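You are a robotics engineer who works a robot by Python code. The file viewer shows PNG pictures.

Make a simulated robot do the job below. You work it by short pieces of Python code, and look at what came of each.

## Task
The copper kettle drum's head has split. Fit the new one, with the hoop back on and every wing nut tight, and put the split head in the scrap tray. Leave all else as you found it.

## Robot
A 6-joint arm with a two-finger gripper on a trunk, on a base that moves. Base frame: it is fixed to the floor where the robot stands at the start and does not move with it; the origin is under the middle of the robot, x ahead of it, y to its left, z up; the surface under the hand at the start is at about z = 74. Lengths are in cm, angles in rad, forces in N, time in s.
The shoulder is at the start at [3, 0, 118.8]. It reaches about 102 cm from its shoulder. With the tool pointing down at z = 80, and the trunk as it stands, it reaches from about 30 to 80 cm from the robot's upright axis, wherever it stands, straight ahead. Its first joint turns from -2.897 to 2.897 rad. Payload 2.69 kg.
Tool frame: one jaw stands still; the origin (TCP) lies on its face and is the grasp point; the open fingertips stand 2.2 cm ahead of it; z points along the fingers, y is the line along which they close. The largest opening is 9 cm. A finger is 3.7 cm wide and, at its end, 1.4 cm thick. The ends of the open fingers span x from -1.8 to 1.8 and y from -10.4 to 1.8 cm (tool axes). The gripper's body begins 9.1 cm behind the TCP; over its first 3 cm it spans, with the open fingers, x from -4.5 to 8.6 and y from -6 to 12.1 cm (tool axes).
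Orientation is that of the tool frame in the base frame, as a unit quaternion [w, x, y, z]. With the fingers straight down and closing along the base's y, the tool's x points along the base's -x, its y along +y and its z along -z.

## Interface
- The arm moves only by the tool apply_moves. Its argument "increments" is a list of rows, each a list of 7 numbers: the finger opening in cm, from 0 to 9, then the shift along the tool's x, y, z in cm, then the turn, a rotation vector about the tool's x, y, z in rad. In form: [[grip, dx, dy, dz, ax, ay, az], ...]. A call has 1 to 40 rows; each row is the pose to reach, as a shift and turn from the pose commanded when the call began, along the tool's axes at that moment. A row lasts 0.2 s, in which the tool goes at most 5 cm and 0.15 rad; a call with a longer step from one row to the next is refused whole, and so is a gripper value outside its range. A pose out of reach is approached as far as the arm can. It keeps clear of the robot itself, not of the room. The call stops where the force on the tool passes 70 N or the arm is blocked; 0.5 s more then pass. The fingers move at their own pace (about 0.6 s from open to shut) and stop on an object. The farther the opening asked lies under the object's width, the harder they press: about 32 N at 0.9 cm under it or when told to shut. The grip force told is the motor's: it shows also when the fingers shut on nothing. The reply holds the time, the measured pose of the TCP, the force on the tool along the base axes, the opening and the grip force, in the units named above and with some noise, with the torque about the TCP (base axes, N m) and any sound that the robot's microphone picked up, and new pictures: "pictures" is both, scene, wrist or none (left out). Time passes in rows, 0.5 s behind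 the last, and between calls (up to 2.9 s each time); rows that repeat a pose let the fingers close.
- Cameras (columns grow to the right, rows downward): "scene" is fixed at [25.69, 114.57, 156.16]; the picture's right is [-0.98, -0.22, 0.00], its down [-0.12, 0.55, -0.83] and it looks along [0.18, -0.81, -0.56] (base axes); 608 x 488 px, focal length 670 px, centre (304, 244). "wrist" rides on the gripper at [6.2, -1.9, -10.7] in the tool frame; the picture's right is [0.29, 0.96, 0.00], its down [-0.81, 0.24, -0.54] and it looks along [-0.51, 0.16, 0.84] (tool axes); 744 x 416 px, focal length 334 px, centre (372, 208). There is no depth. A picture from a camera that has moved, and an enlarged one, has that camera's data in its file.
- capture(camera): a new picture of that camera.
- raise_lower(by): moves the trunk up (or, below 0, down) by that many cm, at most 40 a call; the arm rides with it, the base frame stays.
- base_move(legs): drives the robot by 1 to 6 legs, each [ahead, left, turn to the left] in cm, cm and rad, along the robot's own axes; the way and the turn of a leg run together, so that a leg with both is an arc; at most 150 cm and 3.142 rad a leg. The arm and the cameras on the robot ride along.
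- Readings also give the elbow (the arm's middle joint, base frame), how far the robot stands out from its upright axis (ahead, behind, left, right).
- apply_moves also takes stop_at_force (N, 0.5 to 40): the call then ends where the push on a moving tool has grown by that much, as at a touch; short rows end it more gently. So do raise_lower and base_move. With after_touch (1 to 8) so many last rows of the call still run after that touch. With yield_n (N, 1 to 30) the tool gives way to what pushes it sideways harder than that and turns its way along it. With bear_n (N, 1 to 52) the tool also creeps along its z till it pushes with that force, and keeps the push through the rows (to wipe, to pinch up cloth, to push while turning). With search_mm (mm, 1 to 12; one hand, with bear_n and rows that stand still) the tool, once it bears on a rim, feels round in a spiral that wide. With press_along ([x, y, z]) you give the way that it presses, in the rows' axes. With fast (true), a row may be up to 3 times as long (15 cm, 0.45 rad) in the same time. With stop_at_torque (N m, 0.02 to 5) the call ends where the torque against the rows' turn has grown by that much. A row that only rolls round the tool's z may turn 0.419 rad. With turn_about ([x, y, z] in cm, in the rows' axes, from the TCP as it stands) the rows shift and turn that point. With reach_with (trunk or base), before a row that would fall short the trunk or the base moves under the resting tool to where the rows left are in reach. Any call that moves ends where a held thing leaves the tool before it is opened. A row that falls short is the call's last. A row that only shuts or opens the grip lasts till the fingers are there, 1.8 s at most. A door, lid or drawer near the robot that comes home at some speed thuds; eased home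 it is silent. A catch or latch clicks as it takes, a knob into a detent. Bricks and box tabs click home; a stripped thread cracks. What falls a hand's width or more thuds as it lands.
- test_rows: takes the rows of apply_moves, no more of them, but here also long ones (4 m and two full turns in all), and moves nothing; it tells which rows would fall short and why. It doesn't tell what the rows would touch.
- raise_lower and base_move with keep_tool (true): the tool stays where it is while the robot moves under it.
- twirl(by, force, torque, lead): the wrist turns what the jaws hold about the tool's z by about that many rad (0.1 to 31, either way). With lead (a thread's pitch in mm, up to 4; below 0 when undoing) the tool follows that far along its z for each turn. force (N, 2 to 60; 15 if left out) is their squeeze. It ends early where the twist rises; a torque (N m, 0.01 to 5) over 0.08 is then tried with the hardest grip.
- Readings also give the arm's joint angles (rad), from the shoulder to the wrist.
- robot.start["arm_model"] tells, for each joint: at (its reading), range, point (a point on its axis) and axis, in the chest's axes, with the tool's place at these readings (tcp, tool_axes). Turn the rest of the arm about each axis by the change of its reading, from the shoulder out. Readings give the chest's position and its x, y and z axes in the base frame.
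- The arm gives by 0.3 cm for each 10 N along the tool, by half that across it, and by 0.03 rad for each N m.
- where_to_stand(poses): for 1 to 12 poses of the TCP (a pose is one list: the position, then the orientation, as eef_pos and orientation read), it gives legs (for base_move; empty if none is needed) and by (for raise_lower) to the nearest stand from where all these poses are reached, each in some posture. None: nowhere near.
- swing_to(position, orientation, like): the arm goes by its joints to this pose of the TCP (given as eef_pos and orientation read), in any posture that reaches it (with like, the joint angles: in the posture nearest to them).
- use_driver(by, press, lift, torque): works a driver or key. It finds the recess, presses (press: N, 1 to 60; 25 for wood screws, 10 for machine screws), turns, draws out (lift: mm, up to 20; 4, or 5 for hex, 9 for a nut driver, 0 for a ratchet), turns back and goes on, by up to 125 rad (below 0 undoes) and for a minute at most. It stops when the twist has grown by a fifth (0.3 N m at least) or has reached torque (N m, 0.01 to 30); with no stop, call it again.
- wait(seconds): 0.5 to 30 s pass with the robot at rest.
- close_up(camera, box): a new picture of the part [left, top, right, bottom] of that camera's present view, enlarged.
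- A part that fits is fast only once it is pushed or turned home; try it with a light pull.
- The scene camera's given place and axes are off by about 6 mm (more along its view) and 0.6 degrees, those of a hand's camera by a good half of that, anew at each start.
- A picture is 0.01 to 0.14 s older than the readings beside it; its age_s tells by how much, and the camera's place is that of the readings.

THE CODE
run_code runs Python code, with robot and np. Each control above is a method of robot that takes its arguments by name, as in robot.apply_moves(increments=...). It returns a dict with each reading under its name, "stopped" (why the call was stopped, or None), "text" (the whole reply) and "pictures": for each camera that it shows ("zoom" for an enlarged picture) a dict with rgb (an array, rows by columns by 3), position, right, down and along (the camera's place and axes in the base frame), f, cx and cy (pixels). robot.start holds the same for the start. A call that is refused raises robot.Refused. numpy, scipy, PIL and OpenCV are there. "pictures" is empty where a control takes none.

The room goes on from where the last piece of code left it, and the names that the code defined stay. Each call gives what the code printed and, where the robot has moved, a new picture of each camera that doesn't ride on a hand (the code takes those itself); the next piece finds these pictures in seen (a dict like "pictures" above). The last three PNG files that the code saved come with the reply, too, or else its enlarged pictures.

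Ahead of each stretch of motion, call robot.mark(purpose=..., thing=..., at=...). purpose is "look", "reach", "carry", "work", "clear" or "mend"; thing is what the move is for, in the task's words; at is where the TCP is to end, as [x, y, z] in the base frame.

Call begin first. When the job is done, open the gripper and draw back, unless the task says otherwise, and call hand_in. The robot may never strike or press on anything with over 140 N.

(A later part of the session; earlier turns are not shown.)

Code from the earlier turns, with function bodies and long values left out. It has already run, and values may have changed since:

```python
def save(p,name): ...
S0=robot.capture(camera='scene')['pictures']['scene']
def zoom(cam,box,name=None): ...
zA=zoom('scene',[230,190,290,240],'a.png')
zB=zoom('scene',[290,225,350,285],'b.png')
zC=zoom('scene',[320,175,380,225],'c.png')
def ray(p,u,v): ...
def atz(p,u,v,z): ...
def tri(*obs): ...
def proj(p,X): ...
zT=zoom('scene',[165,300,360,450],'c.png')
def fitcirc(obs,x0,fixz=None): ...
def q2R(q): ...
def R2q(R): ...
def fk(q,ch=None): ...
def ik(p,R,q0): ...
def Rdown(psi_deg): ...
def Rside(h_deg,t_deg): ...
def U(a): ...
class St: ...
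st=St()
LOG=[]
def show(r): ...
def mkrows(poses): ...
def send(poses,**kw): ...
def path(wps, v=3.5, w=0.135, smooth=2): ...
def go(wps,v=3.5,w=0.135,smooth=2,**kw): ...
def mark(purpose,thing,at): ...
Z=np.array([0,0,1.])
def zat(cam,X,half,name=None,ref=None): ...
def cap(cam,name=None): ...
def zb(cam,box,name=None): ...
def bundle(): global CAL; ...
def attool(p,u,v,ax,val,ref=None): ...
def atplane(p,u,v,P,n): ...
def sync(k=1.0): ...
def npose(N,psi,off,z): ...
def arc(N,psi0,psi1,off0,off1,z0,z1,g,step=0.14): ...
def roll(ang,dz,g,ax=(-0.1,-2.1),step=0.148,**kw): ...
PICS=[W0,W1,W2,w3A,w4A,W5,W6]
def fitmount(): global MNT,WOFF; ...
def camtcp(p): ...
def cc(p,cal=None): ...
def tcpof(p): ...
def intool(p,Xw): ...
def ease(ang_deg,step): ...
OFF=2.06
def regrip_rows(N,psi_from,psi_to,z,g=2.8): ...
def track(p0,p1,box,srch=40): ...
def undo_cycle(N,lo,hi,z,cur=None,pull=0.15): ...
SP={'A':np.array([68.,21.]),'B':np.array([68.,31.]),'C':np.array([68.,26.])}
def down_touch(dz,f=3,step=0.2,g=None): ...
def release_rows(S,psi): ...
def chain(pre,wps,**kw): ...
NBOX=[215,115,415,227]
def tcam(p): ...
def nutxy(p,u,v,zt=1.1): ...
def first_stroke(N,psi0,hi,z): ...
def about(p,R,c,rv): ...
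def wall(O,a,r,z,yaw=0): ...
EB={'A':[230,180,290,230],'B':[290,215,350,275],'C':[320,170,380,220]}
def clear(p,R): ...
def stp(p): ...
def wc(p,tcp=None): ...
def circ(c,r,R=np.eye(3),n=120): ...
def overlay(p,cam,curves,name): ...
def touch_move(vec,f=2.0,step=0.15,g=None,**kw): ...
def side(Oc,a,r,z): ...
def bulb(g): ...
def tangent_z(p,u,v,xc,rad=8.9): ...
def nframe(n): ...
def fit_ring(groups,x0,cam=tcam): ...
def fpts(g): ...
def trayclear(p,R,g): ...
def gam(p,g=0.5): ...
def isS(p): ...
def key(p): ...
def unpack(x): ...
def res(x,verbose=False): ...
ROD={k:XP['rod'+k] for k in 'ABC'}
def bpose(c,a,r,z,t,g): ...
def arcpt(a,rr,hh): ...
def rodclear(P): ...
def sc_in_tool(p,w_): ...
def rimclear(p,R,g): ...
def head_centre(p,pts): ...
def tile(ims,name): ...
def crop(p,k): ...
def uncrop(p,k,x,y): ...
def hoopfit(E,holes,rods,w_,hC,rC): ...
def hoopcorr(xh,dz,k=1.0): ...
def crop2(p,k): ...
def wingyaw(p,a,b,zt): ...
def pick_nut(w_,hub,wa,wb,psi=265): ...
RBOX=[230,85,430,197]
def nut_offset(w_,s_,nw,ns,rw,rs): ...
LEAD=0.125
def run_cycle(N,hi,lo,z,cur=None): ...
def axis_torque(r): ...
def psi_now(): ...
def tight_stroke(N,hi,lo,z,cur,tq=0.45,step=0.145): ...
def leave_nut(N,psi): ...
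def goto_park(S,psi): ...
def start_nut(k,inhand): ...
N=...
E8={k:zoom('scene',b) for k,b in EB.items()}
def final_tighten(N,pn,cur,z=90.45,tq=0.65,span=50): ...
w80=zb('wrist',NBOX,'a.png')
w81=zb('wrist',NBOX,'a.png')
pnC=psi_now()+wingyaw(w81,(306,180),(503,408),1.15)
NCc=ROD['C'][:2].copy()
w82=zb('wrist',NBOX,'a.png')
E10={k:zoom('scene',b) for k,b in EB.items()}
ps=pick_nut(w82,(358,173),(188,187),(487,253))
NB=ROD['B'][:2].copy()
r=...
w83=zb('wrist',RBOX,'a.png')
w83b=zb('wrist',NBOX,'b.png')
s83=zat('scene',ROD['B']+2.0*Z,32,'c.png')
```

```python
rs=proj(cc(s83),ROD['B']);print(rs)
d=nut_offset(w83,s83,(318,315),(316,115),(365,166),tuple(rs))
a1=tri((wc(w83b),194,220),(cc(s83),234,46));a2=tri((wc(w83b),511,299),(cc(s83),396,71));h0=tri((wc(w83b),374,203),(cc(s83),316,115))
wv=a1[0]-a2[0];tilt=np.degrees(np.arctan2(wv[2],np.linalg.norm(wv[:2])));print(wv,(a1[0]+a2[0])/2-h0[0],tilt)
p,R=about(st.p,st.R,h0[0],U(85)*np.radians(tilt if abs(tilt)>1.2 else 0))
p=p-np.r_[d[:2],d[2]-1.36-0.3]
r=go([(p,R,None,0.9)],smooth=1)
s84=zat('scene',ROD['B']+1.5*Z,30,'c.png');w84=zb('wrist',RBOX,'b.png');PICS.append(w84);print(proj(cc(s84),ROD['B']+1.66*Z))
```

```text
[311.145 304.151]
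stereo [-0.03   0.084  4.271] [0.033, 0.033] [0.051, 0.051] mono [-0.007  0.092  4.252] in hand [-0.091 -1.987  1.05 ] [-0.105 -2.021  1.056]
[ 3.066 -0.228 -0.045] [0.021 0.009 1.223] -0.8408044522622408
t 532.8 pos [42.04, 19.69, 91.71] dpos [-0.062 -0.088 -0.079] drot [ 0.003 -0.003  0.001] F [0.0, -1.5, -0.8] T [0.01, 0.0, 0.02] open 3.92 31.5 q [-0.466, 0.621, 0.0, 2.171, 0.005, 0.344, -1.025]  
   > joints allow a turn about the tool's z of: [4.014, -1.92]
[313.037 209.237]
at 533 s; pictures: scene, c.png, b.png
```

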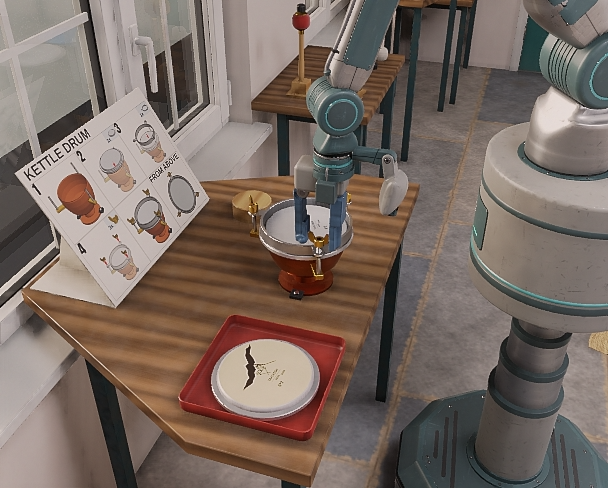

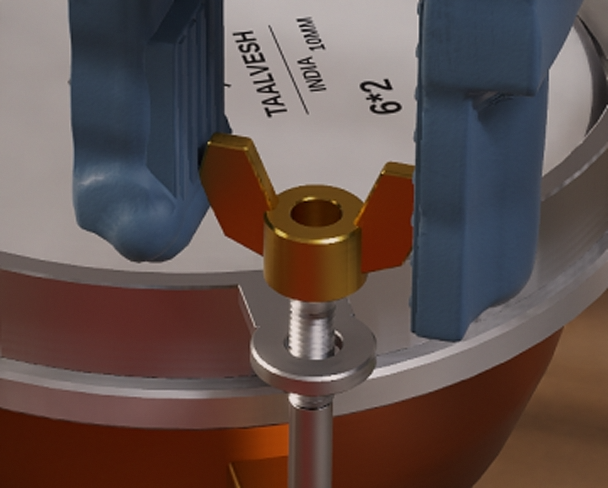

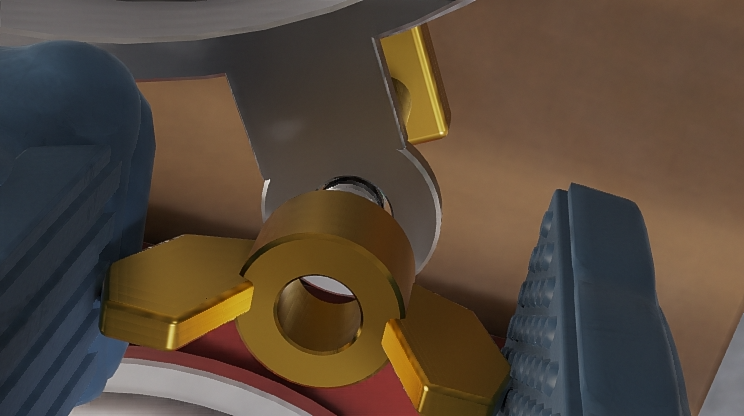

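```python
N,ztop,s85,r=start_nut('B',[-0.07,-2.05,1.05])
s86=zat('scene',ROD['B']+1.5*Z,30,'c.png');print(track(s85,s86,(268,225,362,290)))
assert r['contact_force'][2]<-2.5
N=N+np.array(r['contact_force'][:2])/130;zg=ztop+1.05;nB=0.5
for i in range(7):
    r=run_cycle(N,265,85,max(zg,90.42));zg-=LEAD/2;nB+=0.5
    sn=zat('scene',ROD['B']+1.5*Z,30,'c.png');print(nB,track(s86,sn,(268,228,362,293)),axis_torque(r))
    if r['stopped'] or abs(r['opening']-3.9)>0.2 or axis_torque(r)>0.12: break
    N+=np.array(r['contact_force'][:2])/200
w87=zb('wrist',NBOX,'a.png');E11={k:zoom('scene',b) for k,b in EB.items()}
tile([[crop2(E[k],k) for k in 'ABC'] for E in (E10,E11)],'b.png')
```

```text
t 535.0 pos [42.1, 19.71, 90.84] dpos [-0.002 -0.068  0.301] drot [ 0.003 -0.003  0.001] F [0.2, -0.5, 1.2] T [0.0, -0.01, 0.02] open 3.94 32.5 q [-0.466, 0.641, 0.0, 2.168, 0.005, 0.328, -1.025] STOP stopped in row 9: the force on the tool changed by as much as was asked; the commanded pose now lies on the row's line, as far along as the tool got
   > joints allow a turn about the tool's z of: [4.014, -1.92]
   > stopped in row 9: the force on the tool changed by as much as was asked; the commanded pose now lies on the row's line, as far along as the tool got
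nut top [44.15  19.669 89.79 ]
t 539.8 pos [46.17, 19.5, 90.83] dpos [-0.031 -0.055  0.122] drot [ 0.007 -0.002 -0.009] F [-1.4, 2.6, 1.4] T [0.06, 0.01, -0.01] open 3.87 32.1 q [-0.424, 0.684, 0.0, 2.058, 0.01, 0.391, 2.079]  
   > joints allow a turn about the tool's z of: [0.873, -5.061]
t 540.2 pos [46.16, 19.5, 90.83] dpos [-0.041 -0.055 -0.098] drot [ 0.004 -0.004 -0.007] F [-1.4, 1.6, -4.8] T [0.08, -0.13, -0.07] open 3.87 31.5 q [-0.424, 0.682, 0.0, 2.059, 0.009, 0.391, 2.08]  
   > joints allow a turn about the tool's z of: [0.873, -5.061]
(array([-0.312,  3.062]), np.float32(0.9750529))
t 547.0 pos [46.11, 19.38, 90.67] dpos [-0.084 -0.117 -0.045] drot [ 0.008 -0.003 -0.009] F [-2.6, 4.5, -0.6] T [0.04, -0.09, -0.06] open 3.93 32.2 q [-0.421, 0.684, 0.0, 2.059, 0.019, 0.389, 2.068]  
   > joints allow a turn about the tool's z of: [0.873, -5.061]
1.0 (array([0.062, 2.812]), np.float32(0.98210007)) 0.027679186931540242
t 554.3 pos [46.04, 19.59, 90.77] dpos [-0.141  0.071  0.117] drot [ 0.004 -0.004 -0.007] F [-1.6, 4.8, 1.5] T [-0.02, -0.04, -0.09] open 3.93 32.1 q [-0.422, 0.686, 0.0, 2.058, 0.009, 0.391, 2.08]  
   > joints allow a turn about the tool's z of: [0.873, -5.061]
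1.5 (array([-0.062,  5.938]), np.float32(0.98345846)) 0.005631078466348999
t 561.6 pos [46.06, 19.52, 90.62] dpos [-0.113 -0.023  0.03 ] drot [ 0.008 -0.003 -0.007] F [-1.2, 1.1, 1.0] T [-0.02, -0.06, 0.04] open 3.93 31.8 q [-0.422, 0.686, 0.0, 2.059, 0.016, 0.387, 2.072]  
   > joints allow a turn about the tool's z of: [0.873, -5.061]
2.0 (array([0.062, 8.938]), np.float32(0.9809685)) 0.06041928189803685
t 568.0 pos [46.11, 19.52, 90.55] dpos [-0.057 -0.029  0.022] drot [ 0.008 -0.003 -0.002] F [-1.5, 2.4, 1.7] T [0.09, -0.27, -0.01] open 3.93 31.9 q [-0.422, 0.688, 0.0, 2.059, 0.016, 0.384, 2.066]  
   > joints allow a turn about the tool's z of: [0.873, -5.061]
2.5 (array([-0.062, 11.812]), np.float32(0.9804014)) 0.03655875342275326
t 574.5 pos [46.2, 19.5, 90.44] dpos [ 0.041 -0.061 -0.025] drot [ 0.007 -0.005 -0.003] F [-2.3, 3.0, 0.0] T [0.09, -0.3, -0.02] open 3.92 32.0 q [-0.421, 0.689, 0.0, 2.061, 0.016, 0.38, 2.07]  
   > joints allow a turn about the tool's z of: [0.873, -5.061]
3.0 (array([-0.188, 14.812]), np.float32(0.952522)) 0.03743539325068583
t 580.8 pos [46.19, 19.46, 90.42] dpos [ 0.042 -0.116  0.017] drot [ 0.008 -0.003 -0.007] F [1.8, -1.5, -0.3] T [0.08, -0.29, 0.01] open 3.91 32.4 q [-0.422, 0.689, 0.0, 2.061, 0.012, 0.38, 2.075]  
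   > joints allow a turn about the tool's z of: [0.873, -5.061]
3.5 (array([-0.188, 17.812]), np.float32(0.932688)) -0.01755068122995178
t 587.0 pos [46.24, 19.52, 90.39] dpos [ 0.083 -0.048  0.032] drot [ 0.004 -0.004 -0.006] F [-1.2, 1.9, 1.3] T [-0.06, -0.05, 0.03] open 3.91 31.6 q [-0.424, 0.691, 0.0, 2.059, 0.002, 0.384, 2.086]  
   > joints allow a turn about the tool's z of: [0.873, -5.061]
4.0 (array([-0.188, 20.688]), np.float32(0.92347264)) 0.06683657052258882
at 587 s; pictures: scene, c.png, a.png, b.png
```

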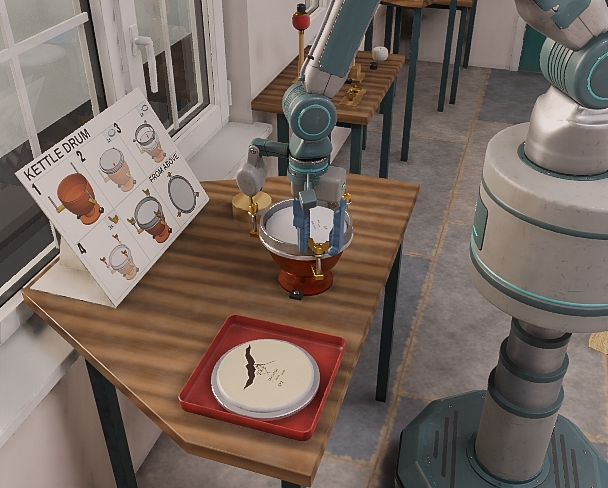

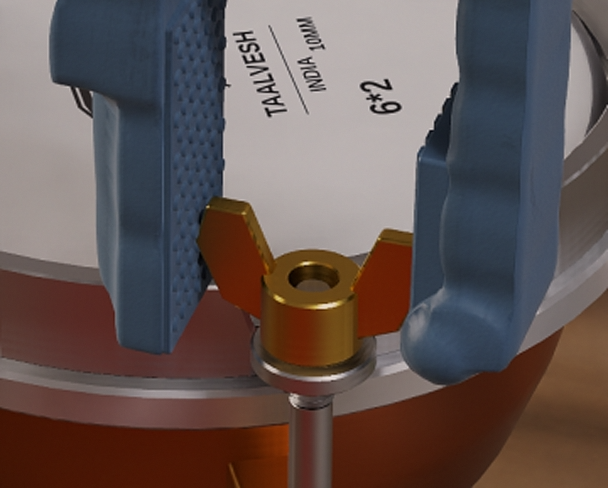

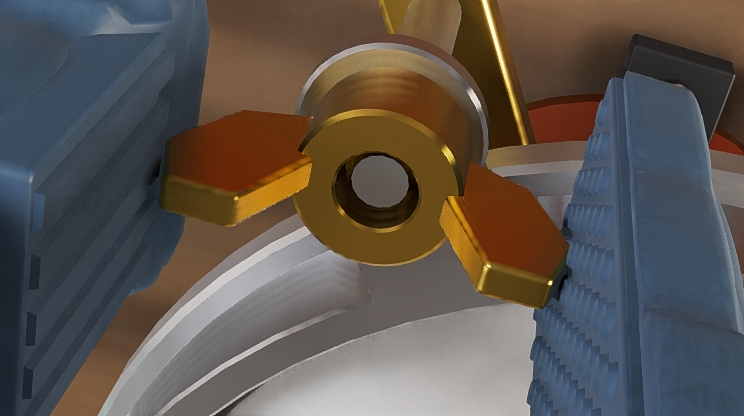

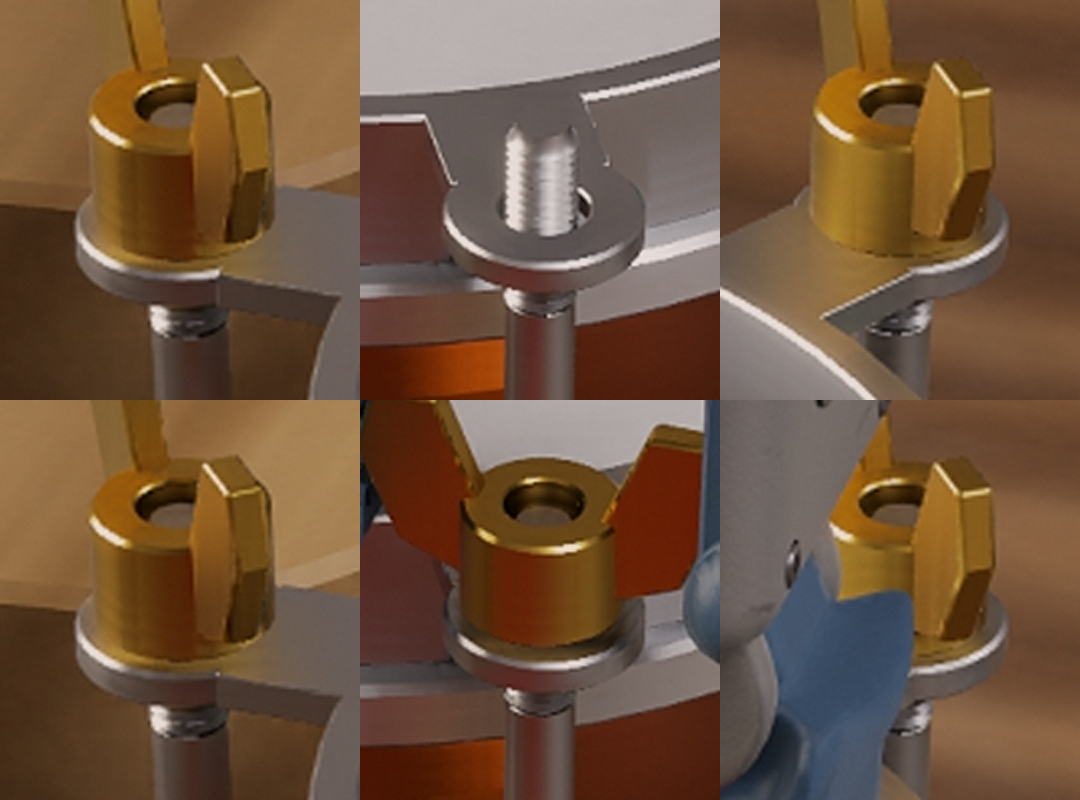

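```python
pn=85+wingyaw(w87,(201,205),(519,287),1.1);print(pn)
NBc=N.copy()
ps,r=final_tighten(N,pn+180,85,z=90.42)
w88=zb('wrist',NBOX,'b.png')
assert not r['stopped'] and np.linalg.norm(r['contact_force'])<8 and r['opening']<2.85
mark('work','wing nut',npose(N,90,1.38,90.4)[0])
r=send(arc(N,ps,ps-130,1.38,1.38,90.42,90.4,2.6,0.145)+arc(N,ps-130,ps-272,1.38,1.38,90.4,90.4,2.6,0.105),stop_at_torque=0.62);print('psi',psi_now(),'torque',axis_torque(r))
w89=zb('wrist',NBOX,'a.png');s89=zat('scene',ROD['B']+1.5*Z,30,'c.png')
```

```text
84.7051682937376
t 591.2 pos [43.11, 18.55, 90.52] dpos [-0.078 -0.17   0.1  ] drot [ 0.001  0.002 -0.001] F [-0.8, 0.3, -0.3] T [0.01, 0.02, -0.02] open 2.6 0.0 q [-0.433, 0.654, 0.0, 2.15, 0.01, 0.333, -1.997]  
   > joints allow a turn about the tool's z of: [4.887, -1.047]
t 600.3 pos [45.53, 19.78, 90.37] dpos [ 0.427  0.969 -0.03 ] drot [-0.002 -0.01   0.581] F [-2.6, 6.6, 0.2] T [-0.11, -0.09, 0.32] open 2.98 14.9 q [-0.435, 0.686, 0.0, 2.072, -0.009, 0.372, 2.189] STOP stopped in row 36: the torque grew by the amount asked; the commanded pose is now the measured one
   > joints allow a turn about the tool's z of: [0.698, -5.236]
   > stopped in row 36: the torque grew by the amount asked; the commanded pose is now the measured one
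psi 80.0225485667167 torque 0.4446163103286245
at 600 s; pictures: scene, b.png, a.png, c.png
```

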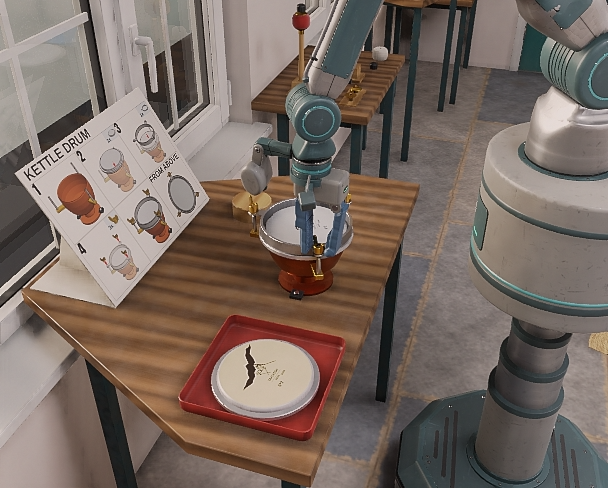

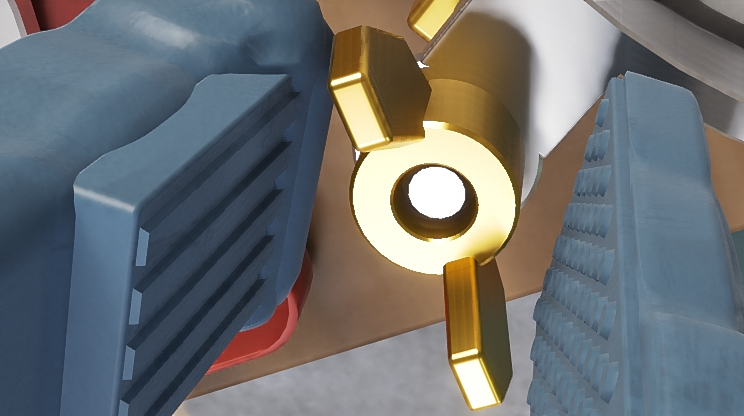

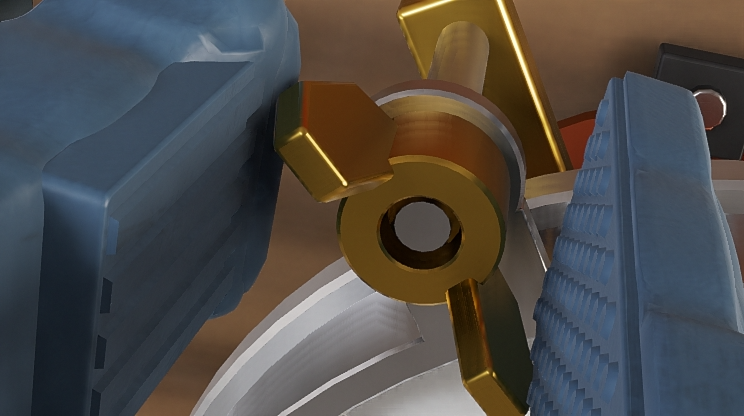

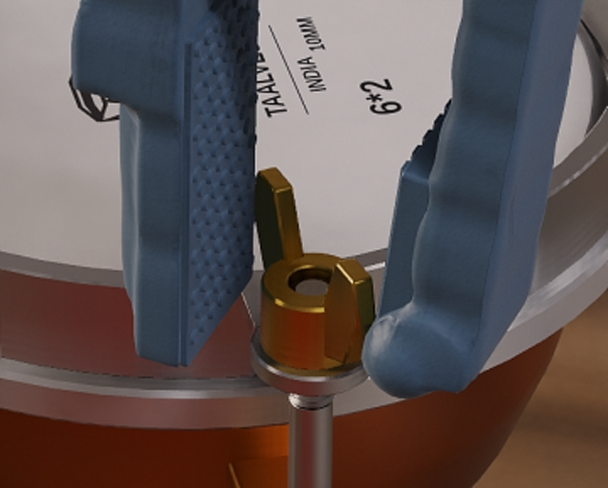

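```python
pnB=psi_now()+wingyaw(w89,(311,165),(497,402),1.1);print('nut at',pnB)
st.p=st.p+[0.1,-0.24,0]
r=leave_nut(ROD['B'][:2],81)
wq=cap('wrist');sync(0.7);st.p=stp(wq)
N=ROD['A'][:2].copy();psA=40+54+90
# wings lie along y at psi 40 (or 220); the driving stance is 54 degrees further back
psA=274
mark('reach','wing nut',npose(N,psA,1.38,90.42)[0])
r=go([npose([51,15],170,2.5,95)+(5.1,),npose(N,psA,2.0,94.2)+(4.0,),npose(N,psA,2.0,91.5)+(4.0,1.6),npose(N,psA,1.9,90.45)+(4.0,0.7)],w=0.26,fast=True)
w90=zb('wrist',NBOX,'a.png');PICS.append(w90);s90=zat('scene',ROD['A']+1.5*Z,30,'c.png')
```

```text
nut at 37.50030465904279
t 602.5 pos [46.74, 19.5, 94.38] dpos [0.146 0.209 0.18 ] drot [ 0.004 -0.005 -0.01 ] F [-0.3, 0.3, -0.4] T [0.01, -0.05, -0.03] open 5.06 0.0 q [-0.415, 0.613, 0.0, 2.049, 0.007, 0.471, 2.149]  
   > joints allow a turn about the tool's z of: [0.873, -5.061]
t 606.5 pos [57.05, 8.73, 90.28] dpos [-0.146 -0.178 -0.17 ] drot [-0.002  0.004  0.002] F [-0.2, -0.4, -0.3] T [-0.03, -0.03, 0.01] open 4.07 0.1 q [-0.162, 0.796, 0.0, 1.801, -0.003, 0.548, -1.475]  
   > joints allow a turn about the tool's z of: [4.363, -1.396]
at 607 s; pictures: scene, a.png, c.png
```

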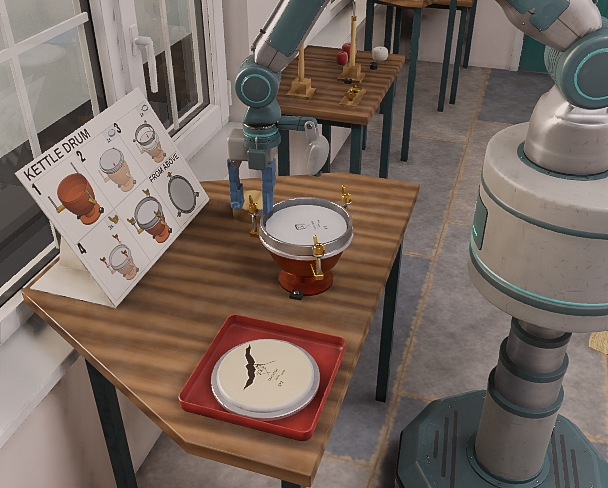

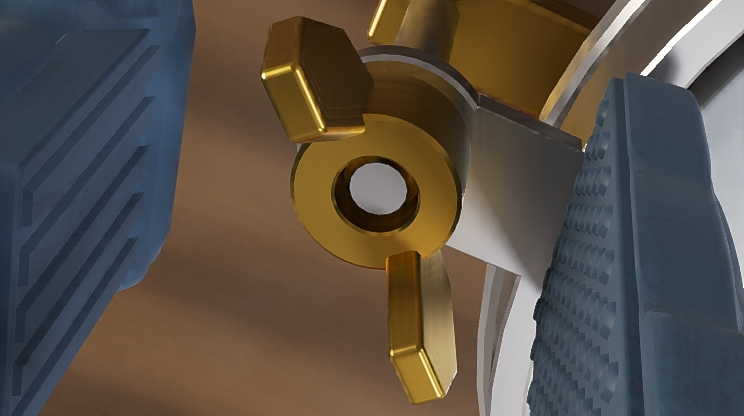

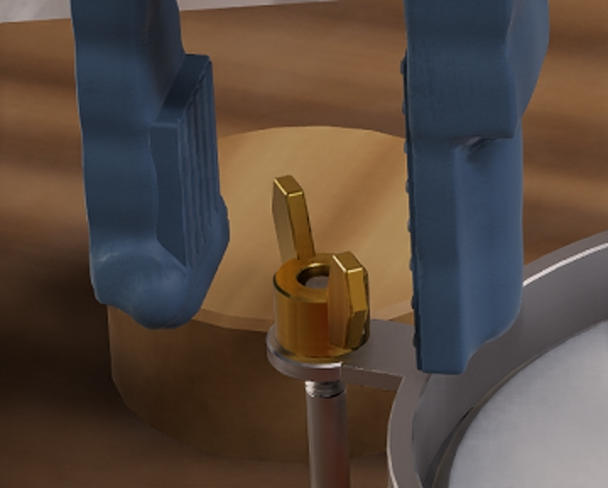

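```python
zt=stp(w90)[2]-89.27;N=nutxy(w90,376,195,zt);print(zt,N,psA+wingyaw(w90,(293,104),(416,377),zt))
z=st.p[2]+0.08
r=send([npose(N,psA,1.38,z)+(3.4,),npose(N,psA,1.38,z)+(2.6,)])
mark('work','wing nut',npose(N,psA-80,1.38,z)[0])
r=send(arc(N,psA,psA-200,1.38,1.38,z,z-0.02,2.6,0.09),stop_at_torque=0.66);print('psi',psi_now(),'torque',axis_torque(r))
w91=zb('wrist',NBOX,'a.png');s91=zat('scene',ROD['A']+1.5*Z,30,'c.png')
```

```text
1.0588009514909942 [59.235  9.086] 217.04551451528158
t 607.7 pos [57.79, 8.88, 90.47] dpos [-0.069 -0.11  -0.06 ] drot [-0.003  0.008 -0.002] F [0.5, -0.4, -0.5] T [0.0, 0.02, 0.0] open 2.55 0.2 q [-0.162, 0.805, 0.0, 1.777, -0.003, 0.564, -1.475]  
   > joints allow a turn about the tool's z of: [4.363, -1.396]
t 609.3 pos [57.52, 9.44, 90.24] dpos [-3.042  0.734 -0.27 ] drot [-0.014 -0.002 -3.072] F [-0.6, -1.6, 0.6] T [0.1, 0.1, 0.32] open 3.16 19.2 q [-0.171, 0.806, 0.0, 1.78, 0.002, 0.562, -1.189] STOP stopped in row 4: the torque grew by the amount asked; the commanded pose is now the measured one
   > joints allow a turn about the tool's z of: [4.189, -1.745]
   > stopped in row 4: the torque grew by the amount asked; the commanded pose is now the measured one
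psi 257.98285197896445 torque 0.354810102162319
at 609 s; pictures: scene, a.png, c.png
```

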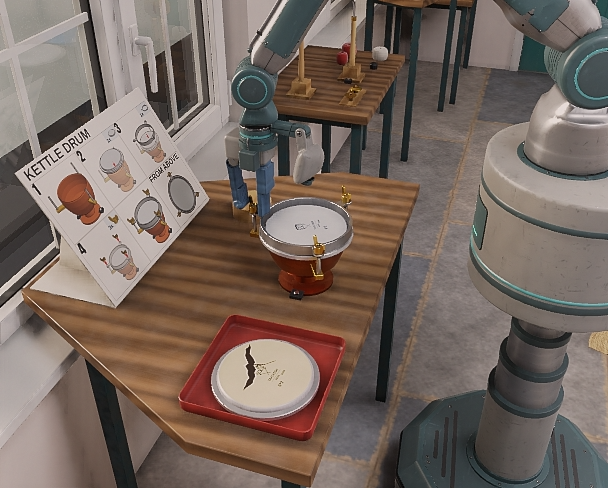

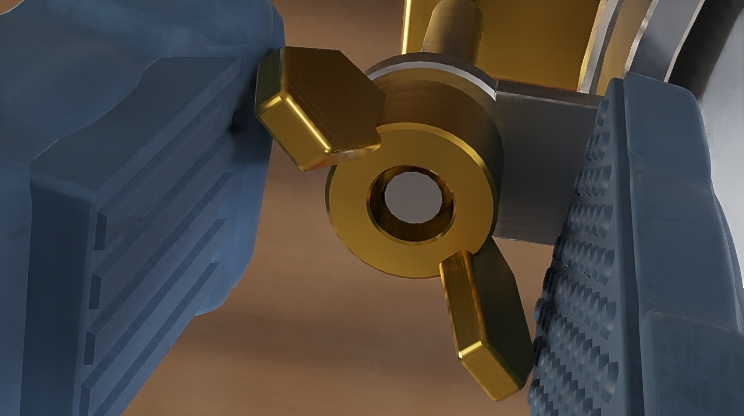

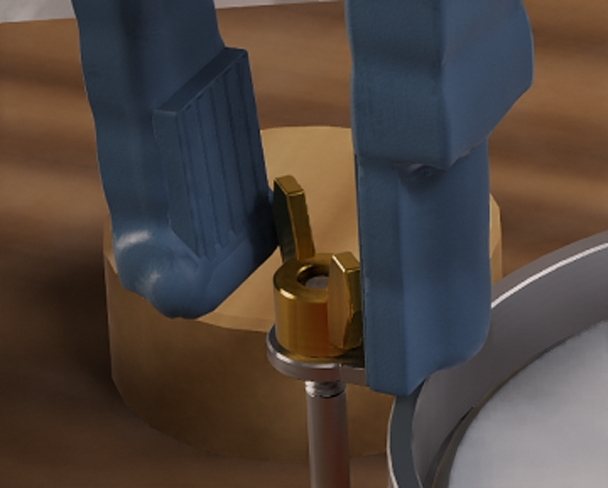

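```python
print('nut at',psi_now()+wingyaw(w91,(294,131),(488,371),1.05))
Nn=(st.p+st.R@atz(tcam(w91),411,204,1.05))[:2];print(Nn)
z=st.p[2]
pf=npose(Nn,258,2.5,104)[0]+[-3,6,0]
mark('clear','wing nut',pf)
r=send(chain([(st.p.copy(),st.R.copy(),5.1),npose(Nn,258,2.3,z+0.3)+(5.1,)],[npose(Nn,258,2.4,94.5)+(5.1,2.0),(pf,Rdown(258),9.0)],smooth=2))
fA=zoom('scene',[230,190,290,240]);fB=zoom('scene',[290,225,350,285]);fC=zoom('scene',[320,175,380,225])
tile([[crop2(p,k) for p,k in zip(row,'ABC')] for row in ((zA,zB,zC),(fA,fB,fC))],'a.png')
fD=zoom('scene',[245,180,365,305],'b.png');fT=zoom('scene',[165,300,360,450]);WF=cap('wrist')
tile([[zT['rgb'],fT['rgb']]],'c.png')
print(track(zT,fT,(40,280,110,370),20),track(zT,fT,(500,110,575,190),20),track(S0,cap('scene'),(30,100,150,280),10))
print([l['text'] for l in LOG if any(w in l['text'].lower() for w in ('sound','heard','thud','crack','click'))])
```

```text
nut at 216.54902958161279
[59.086  9.089]
t 612.0 pos [53.64, 15.73, 104.07] dpos [-0.     0.121  0.07 ] drot [-0.002 -0.001 -0.012] F [-0.6, 0.1, 1.6] T [-0.02, 0.01, 0.04] open 8.98 0.1 q [-0.302, 0.518, 0.0, 1.848, -0.005, 0.77, -1.044]  
   > joints allow a turn about the tool's z of: [4.014, -1.92]
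(array([-0.062, -0.062]), np.float32(0.9920622)) (array([-0.062,  0.062]), np.float32(0.9947123)) (array([-0.062, -0.062]), np.float32(0.9967056))
[]
at 612 s; pictures: scene, a.png, b.png, c.png
```

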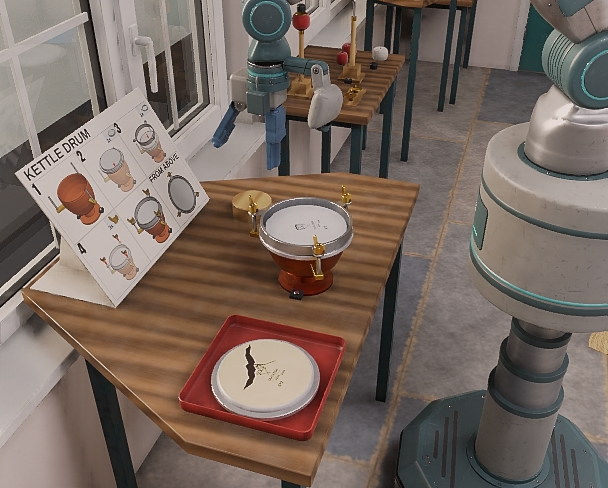

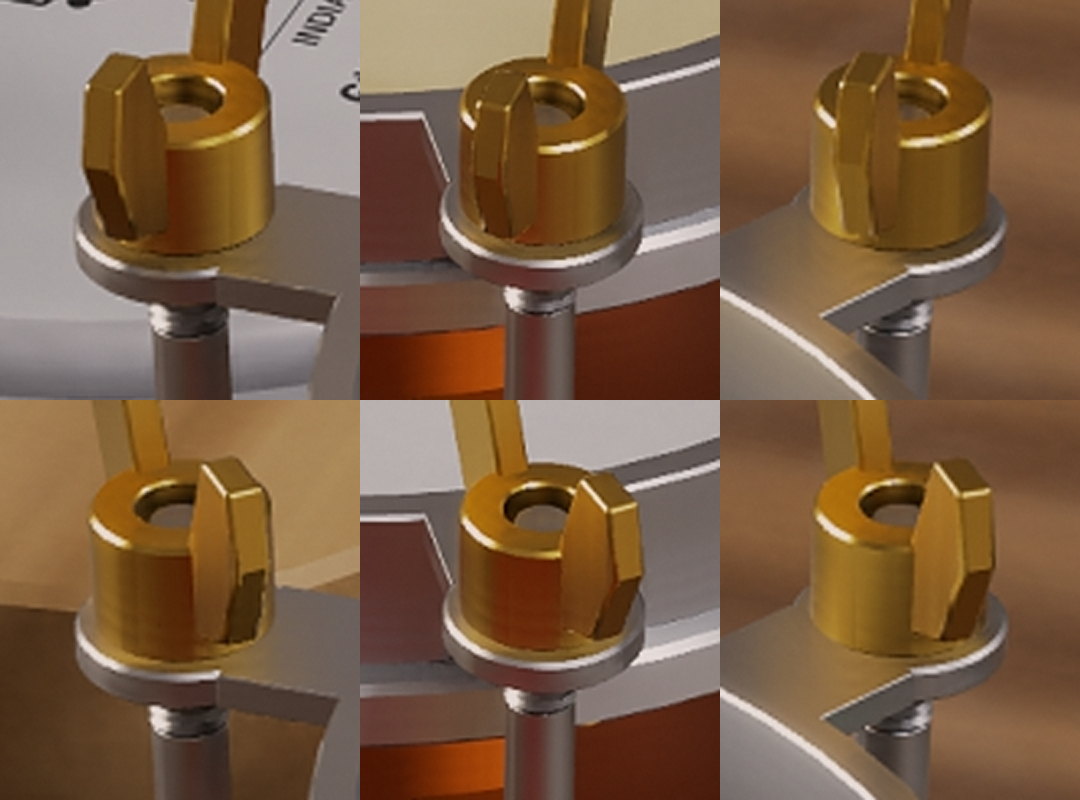

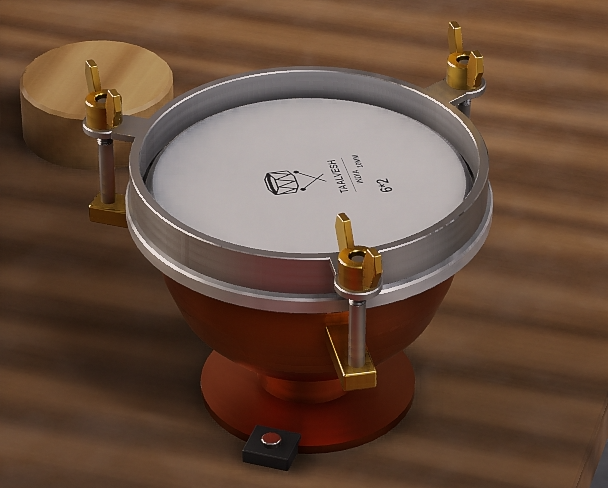

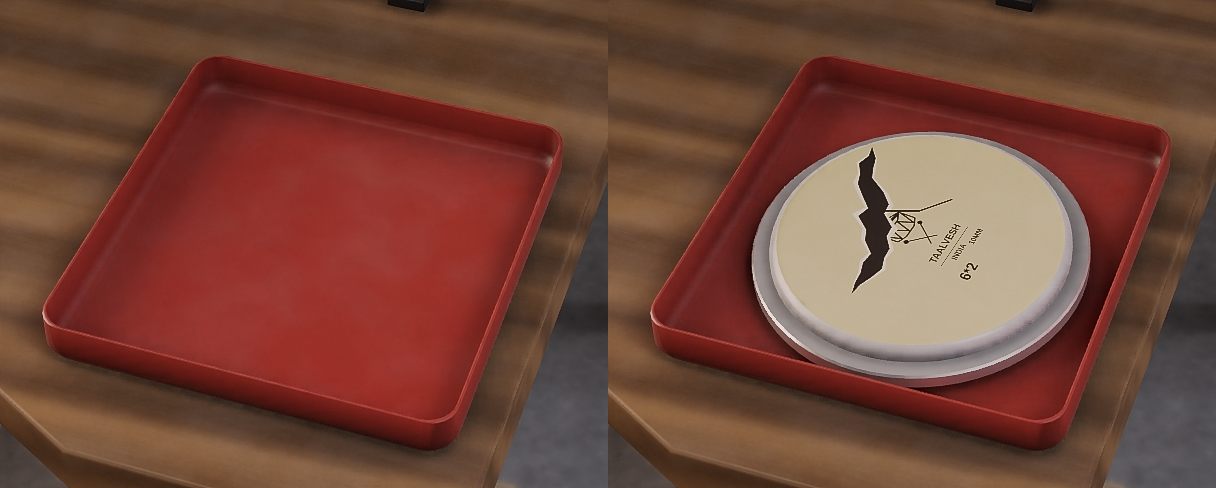

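Request:
hand_in()

```text
Handed in.
```

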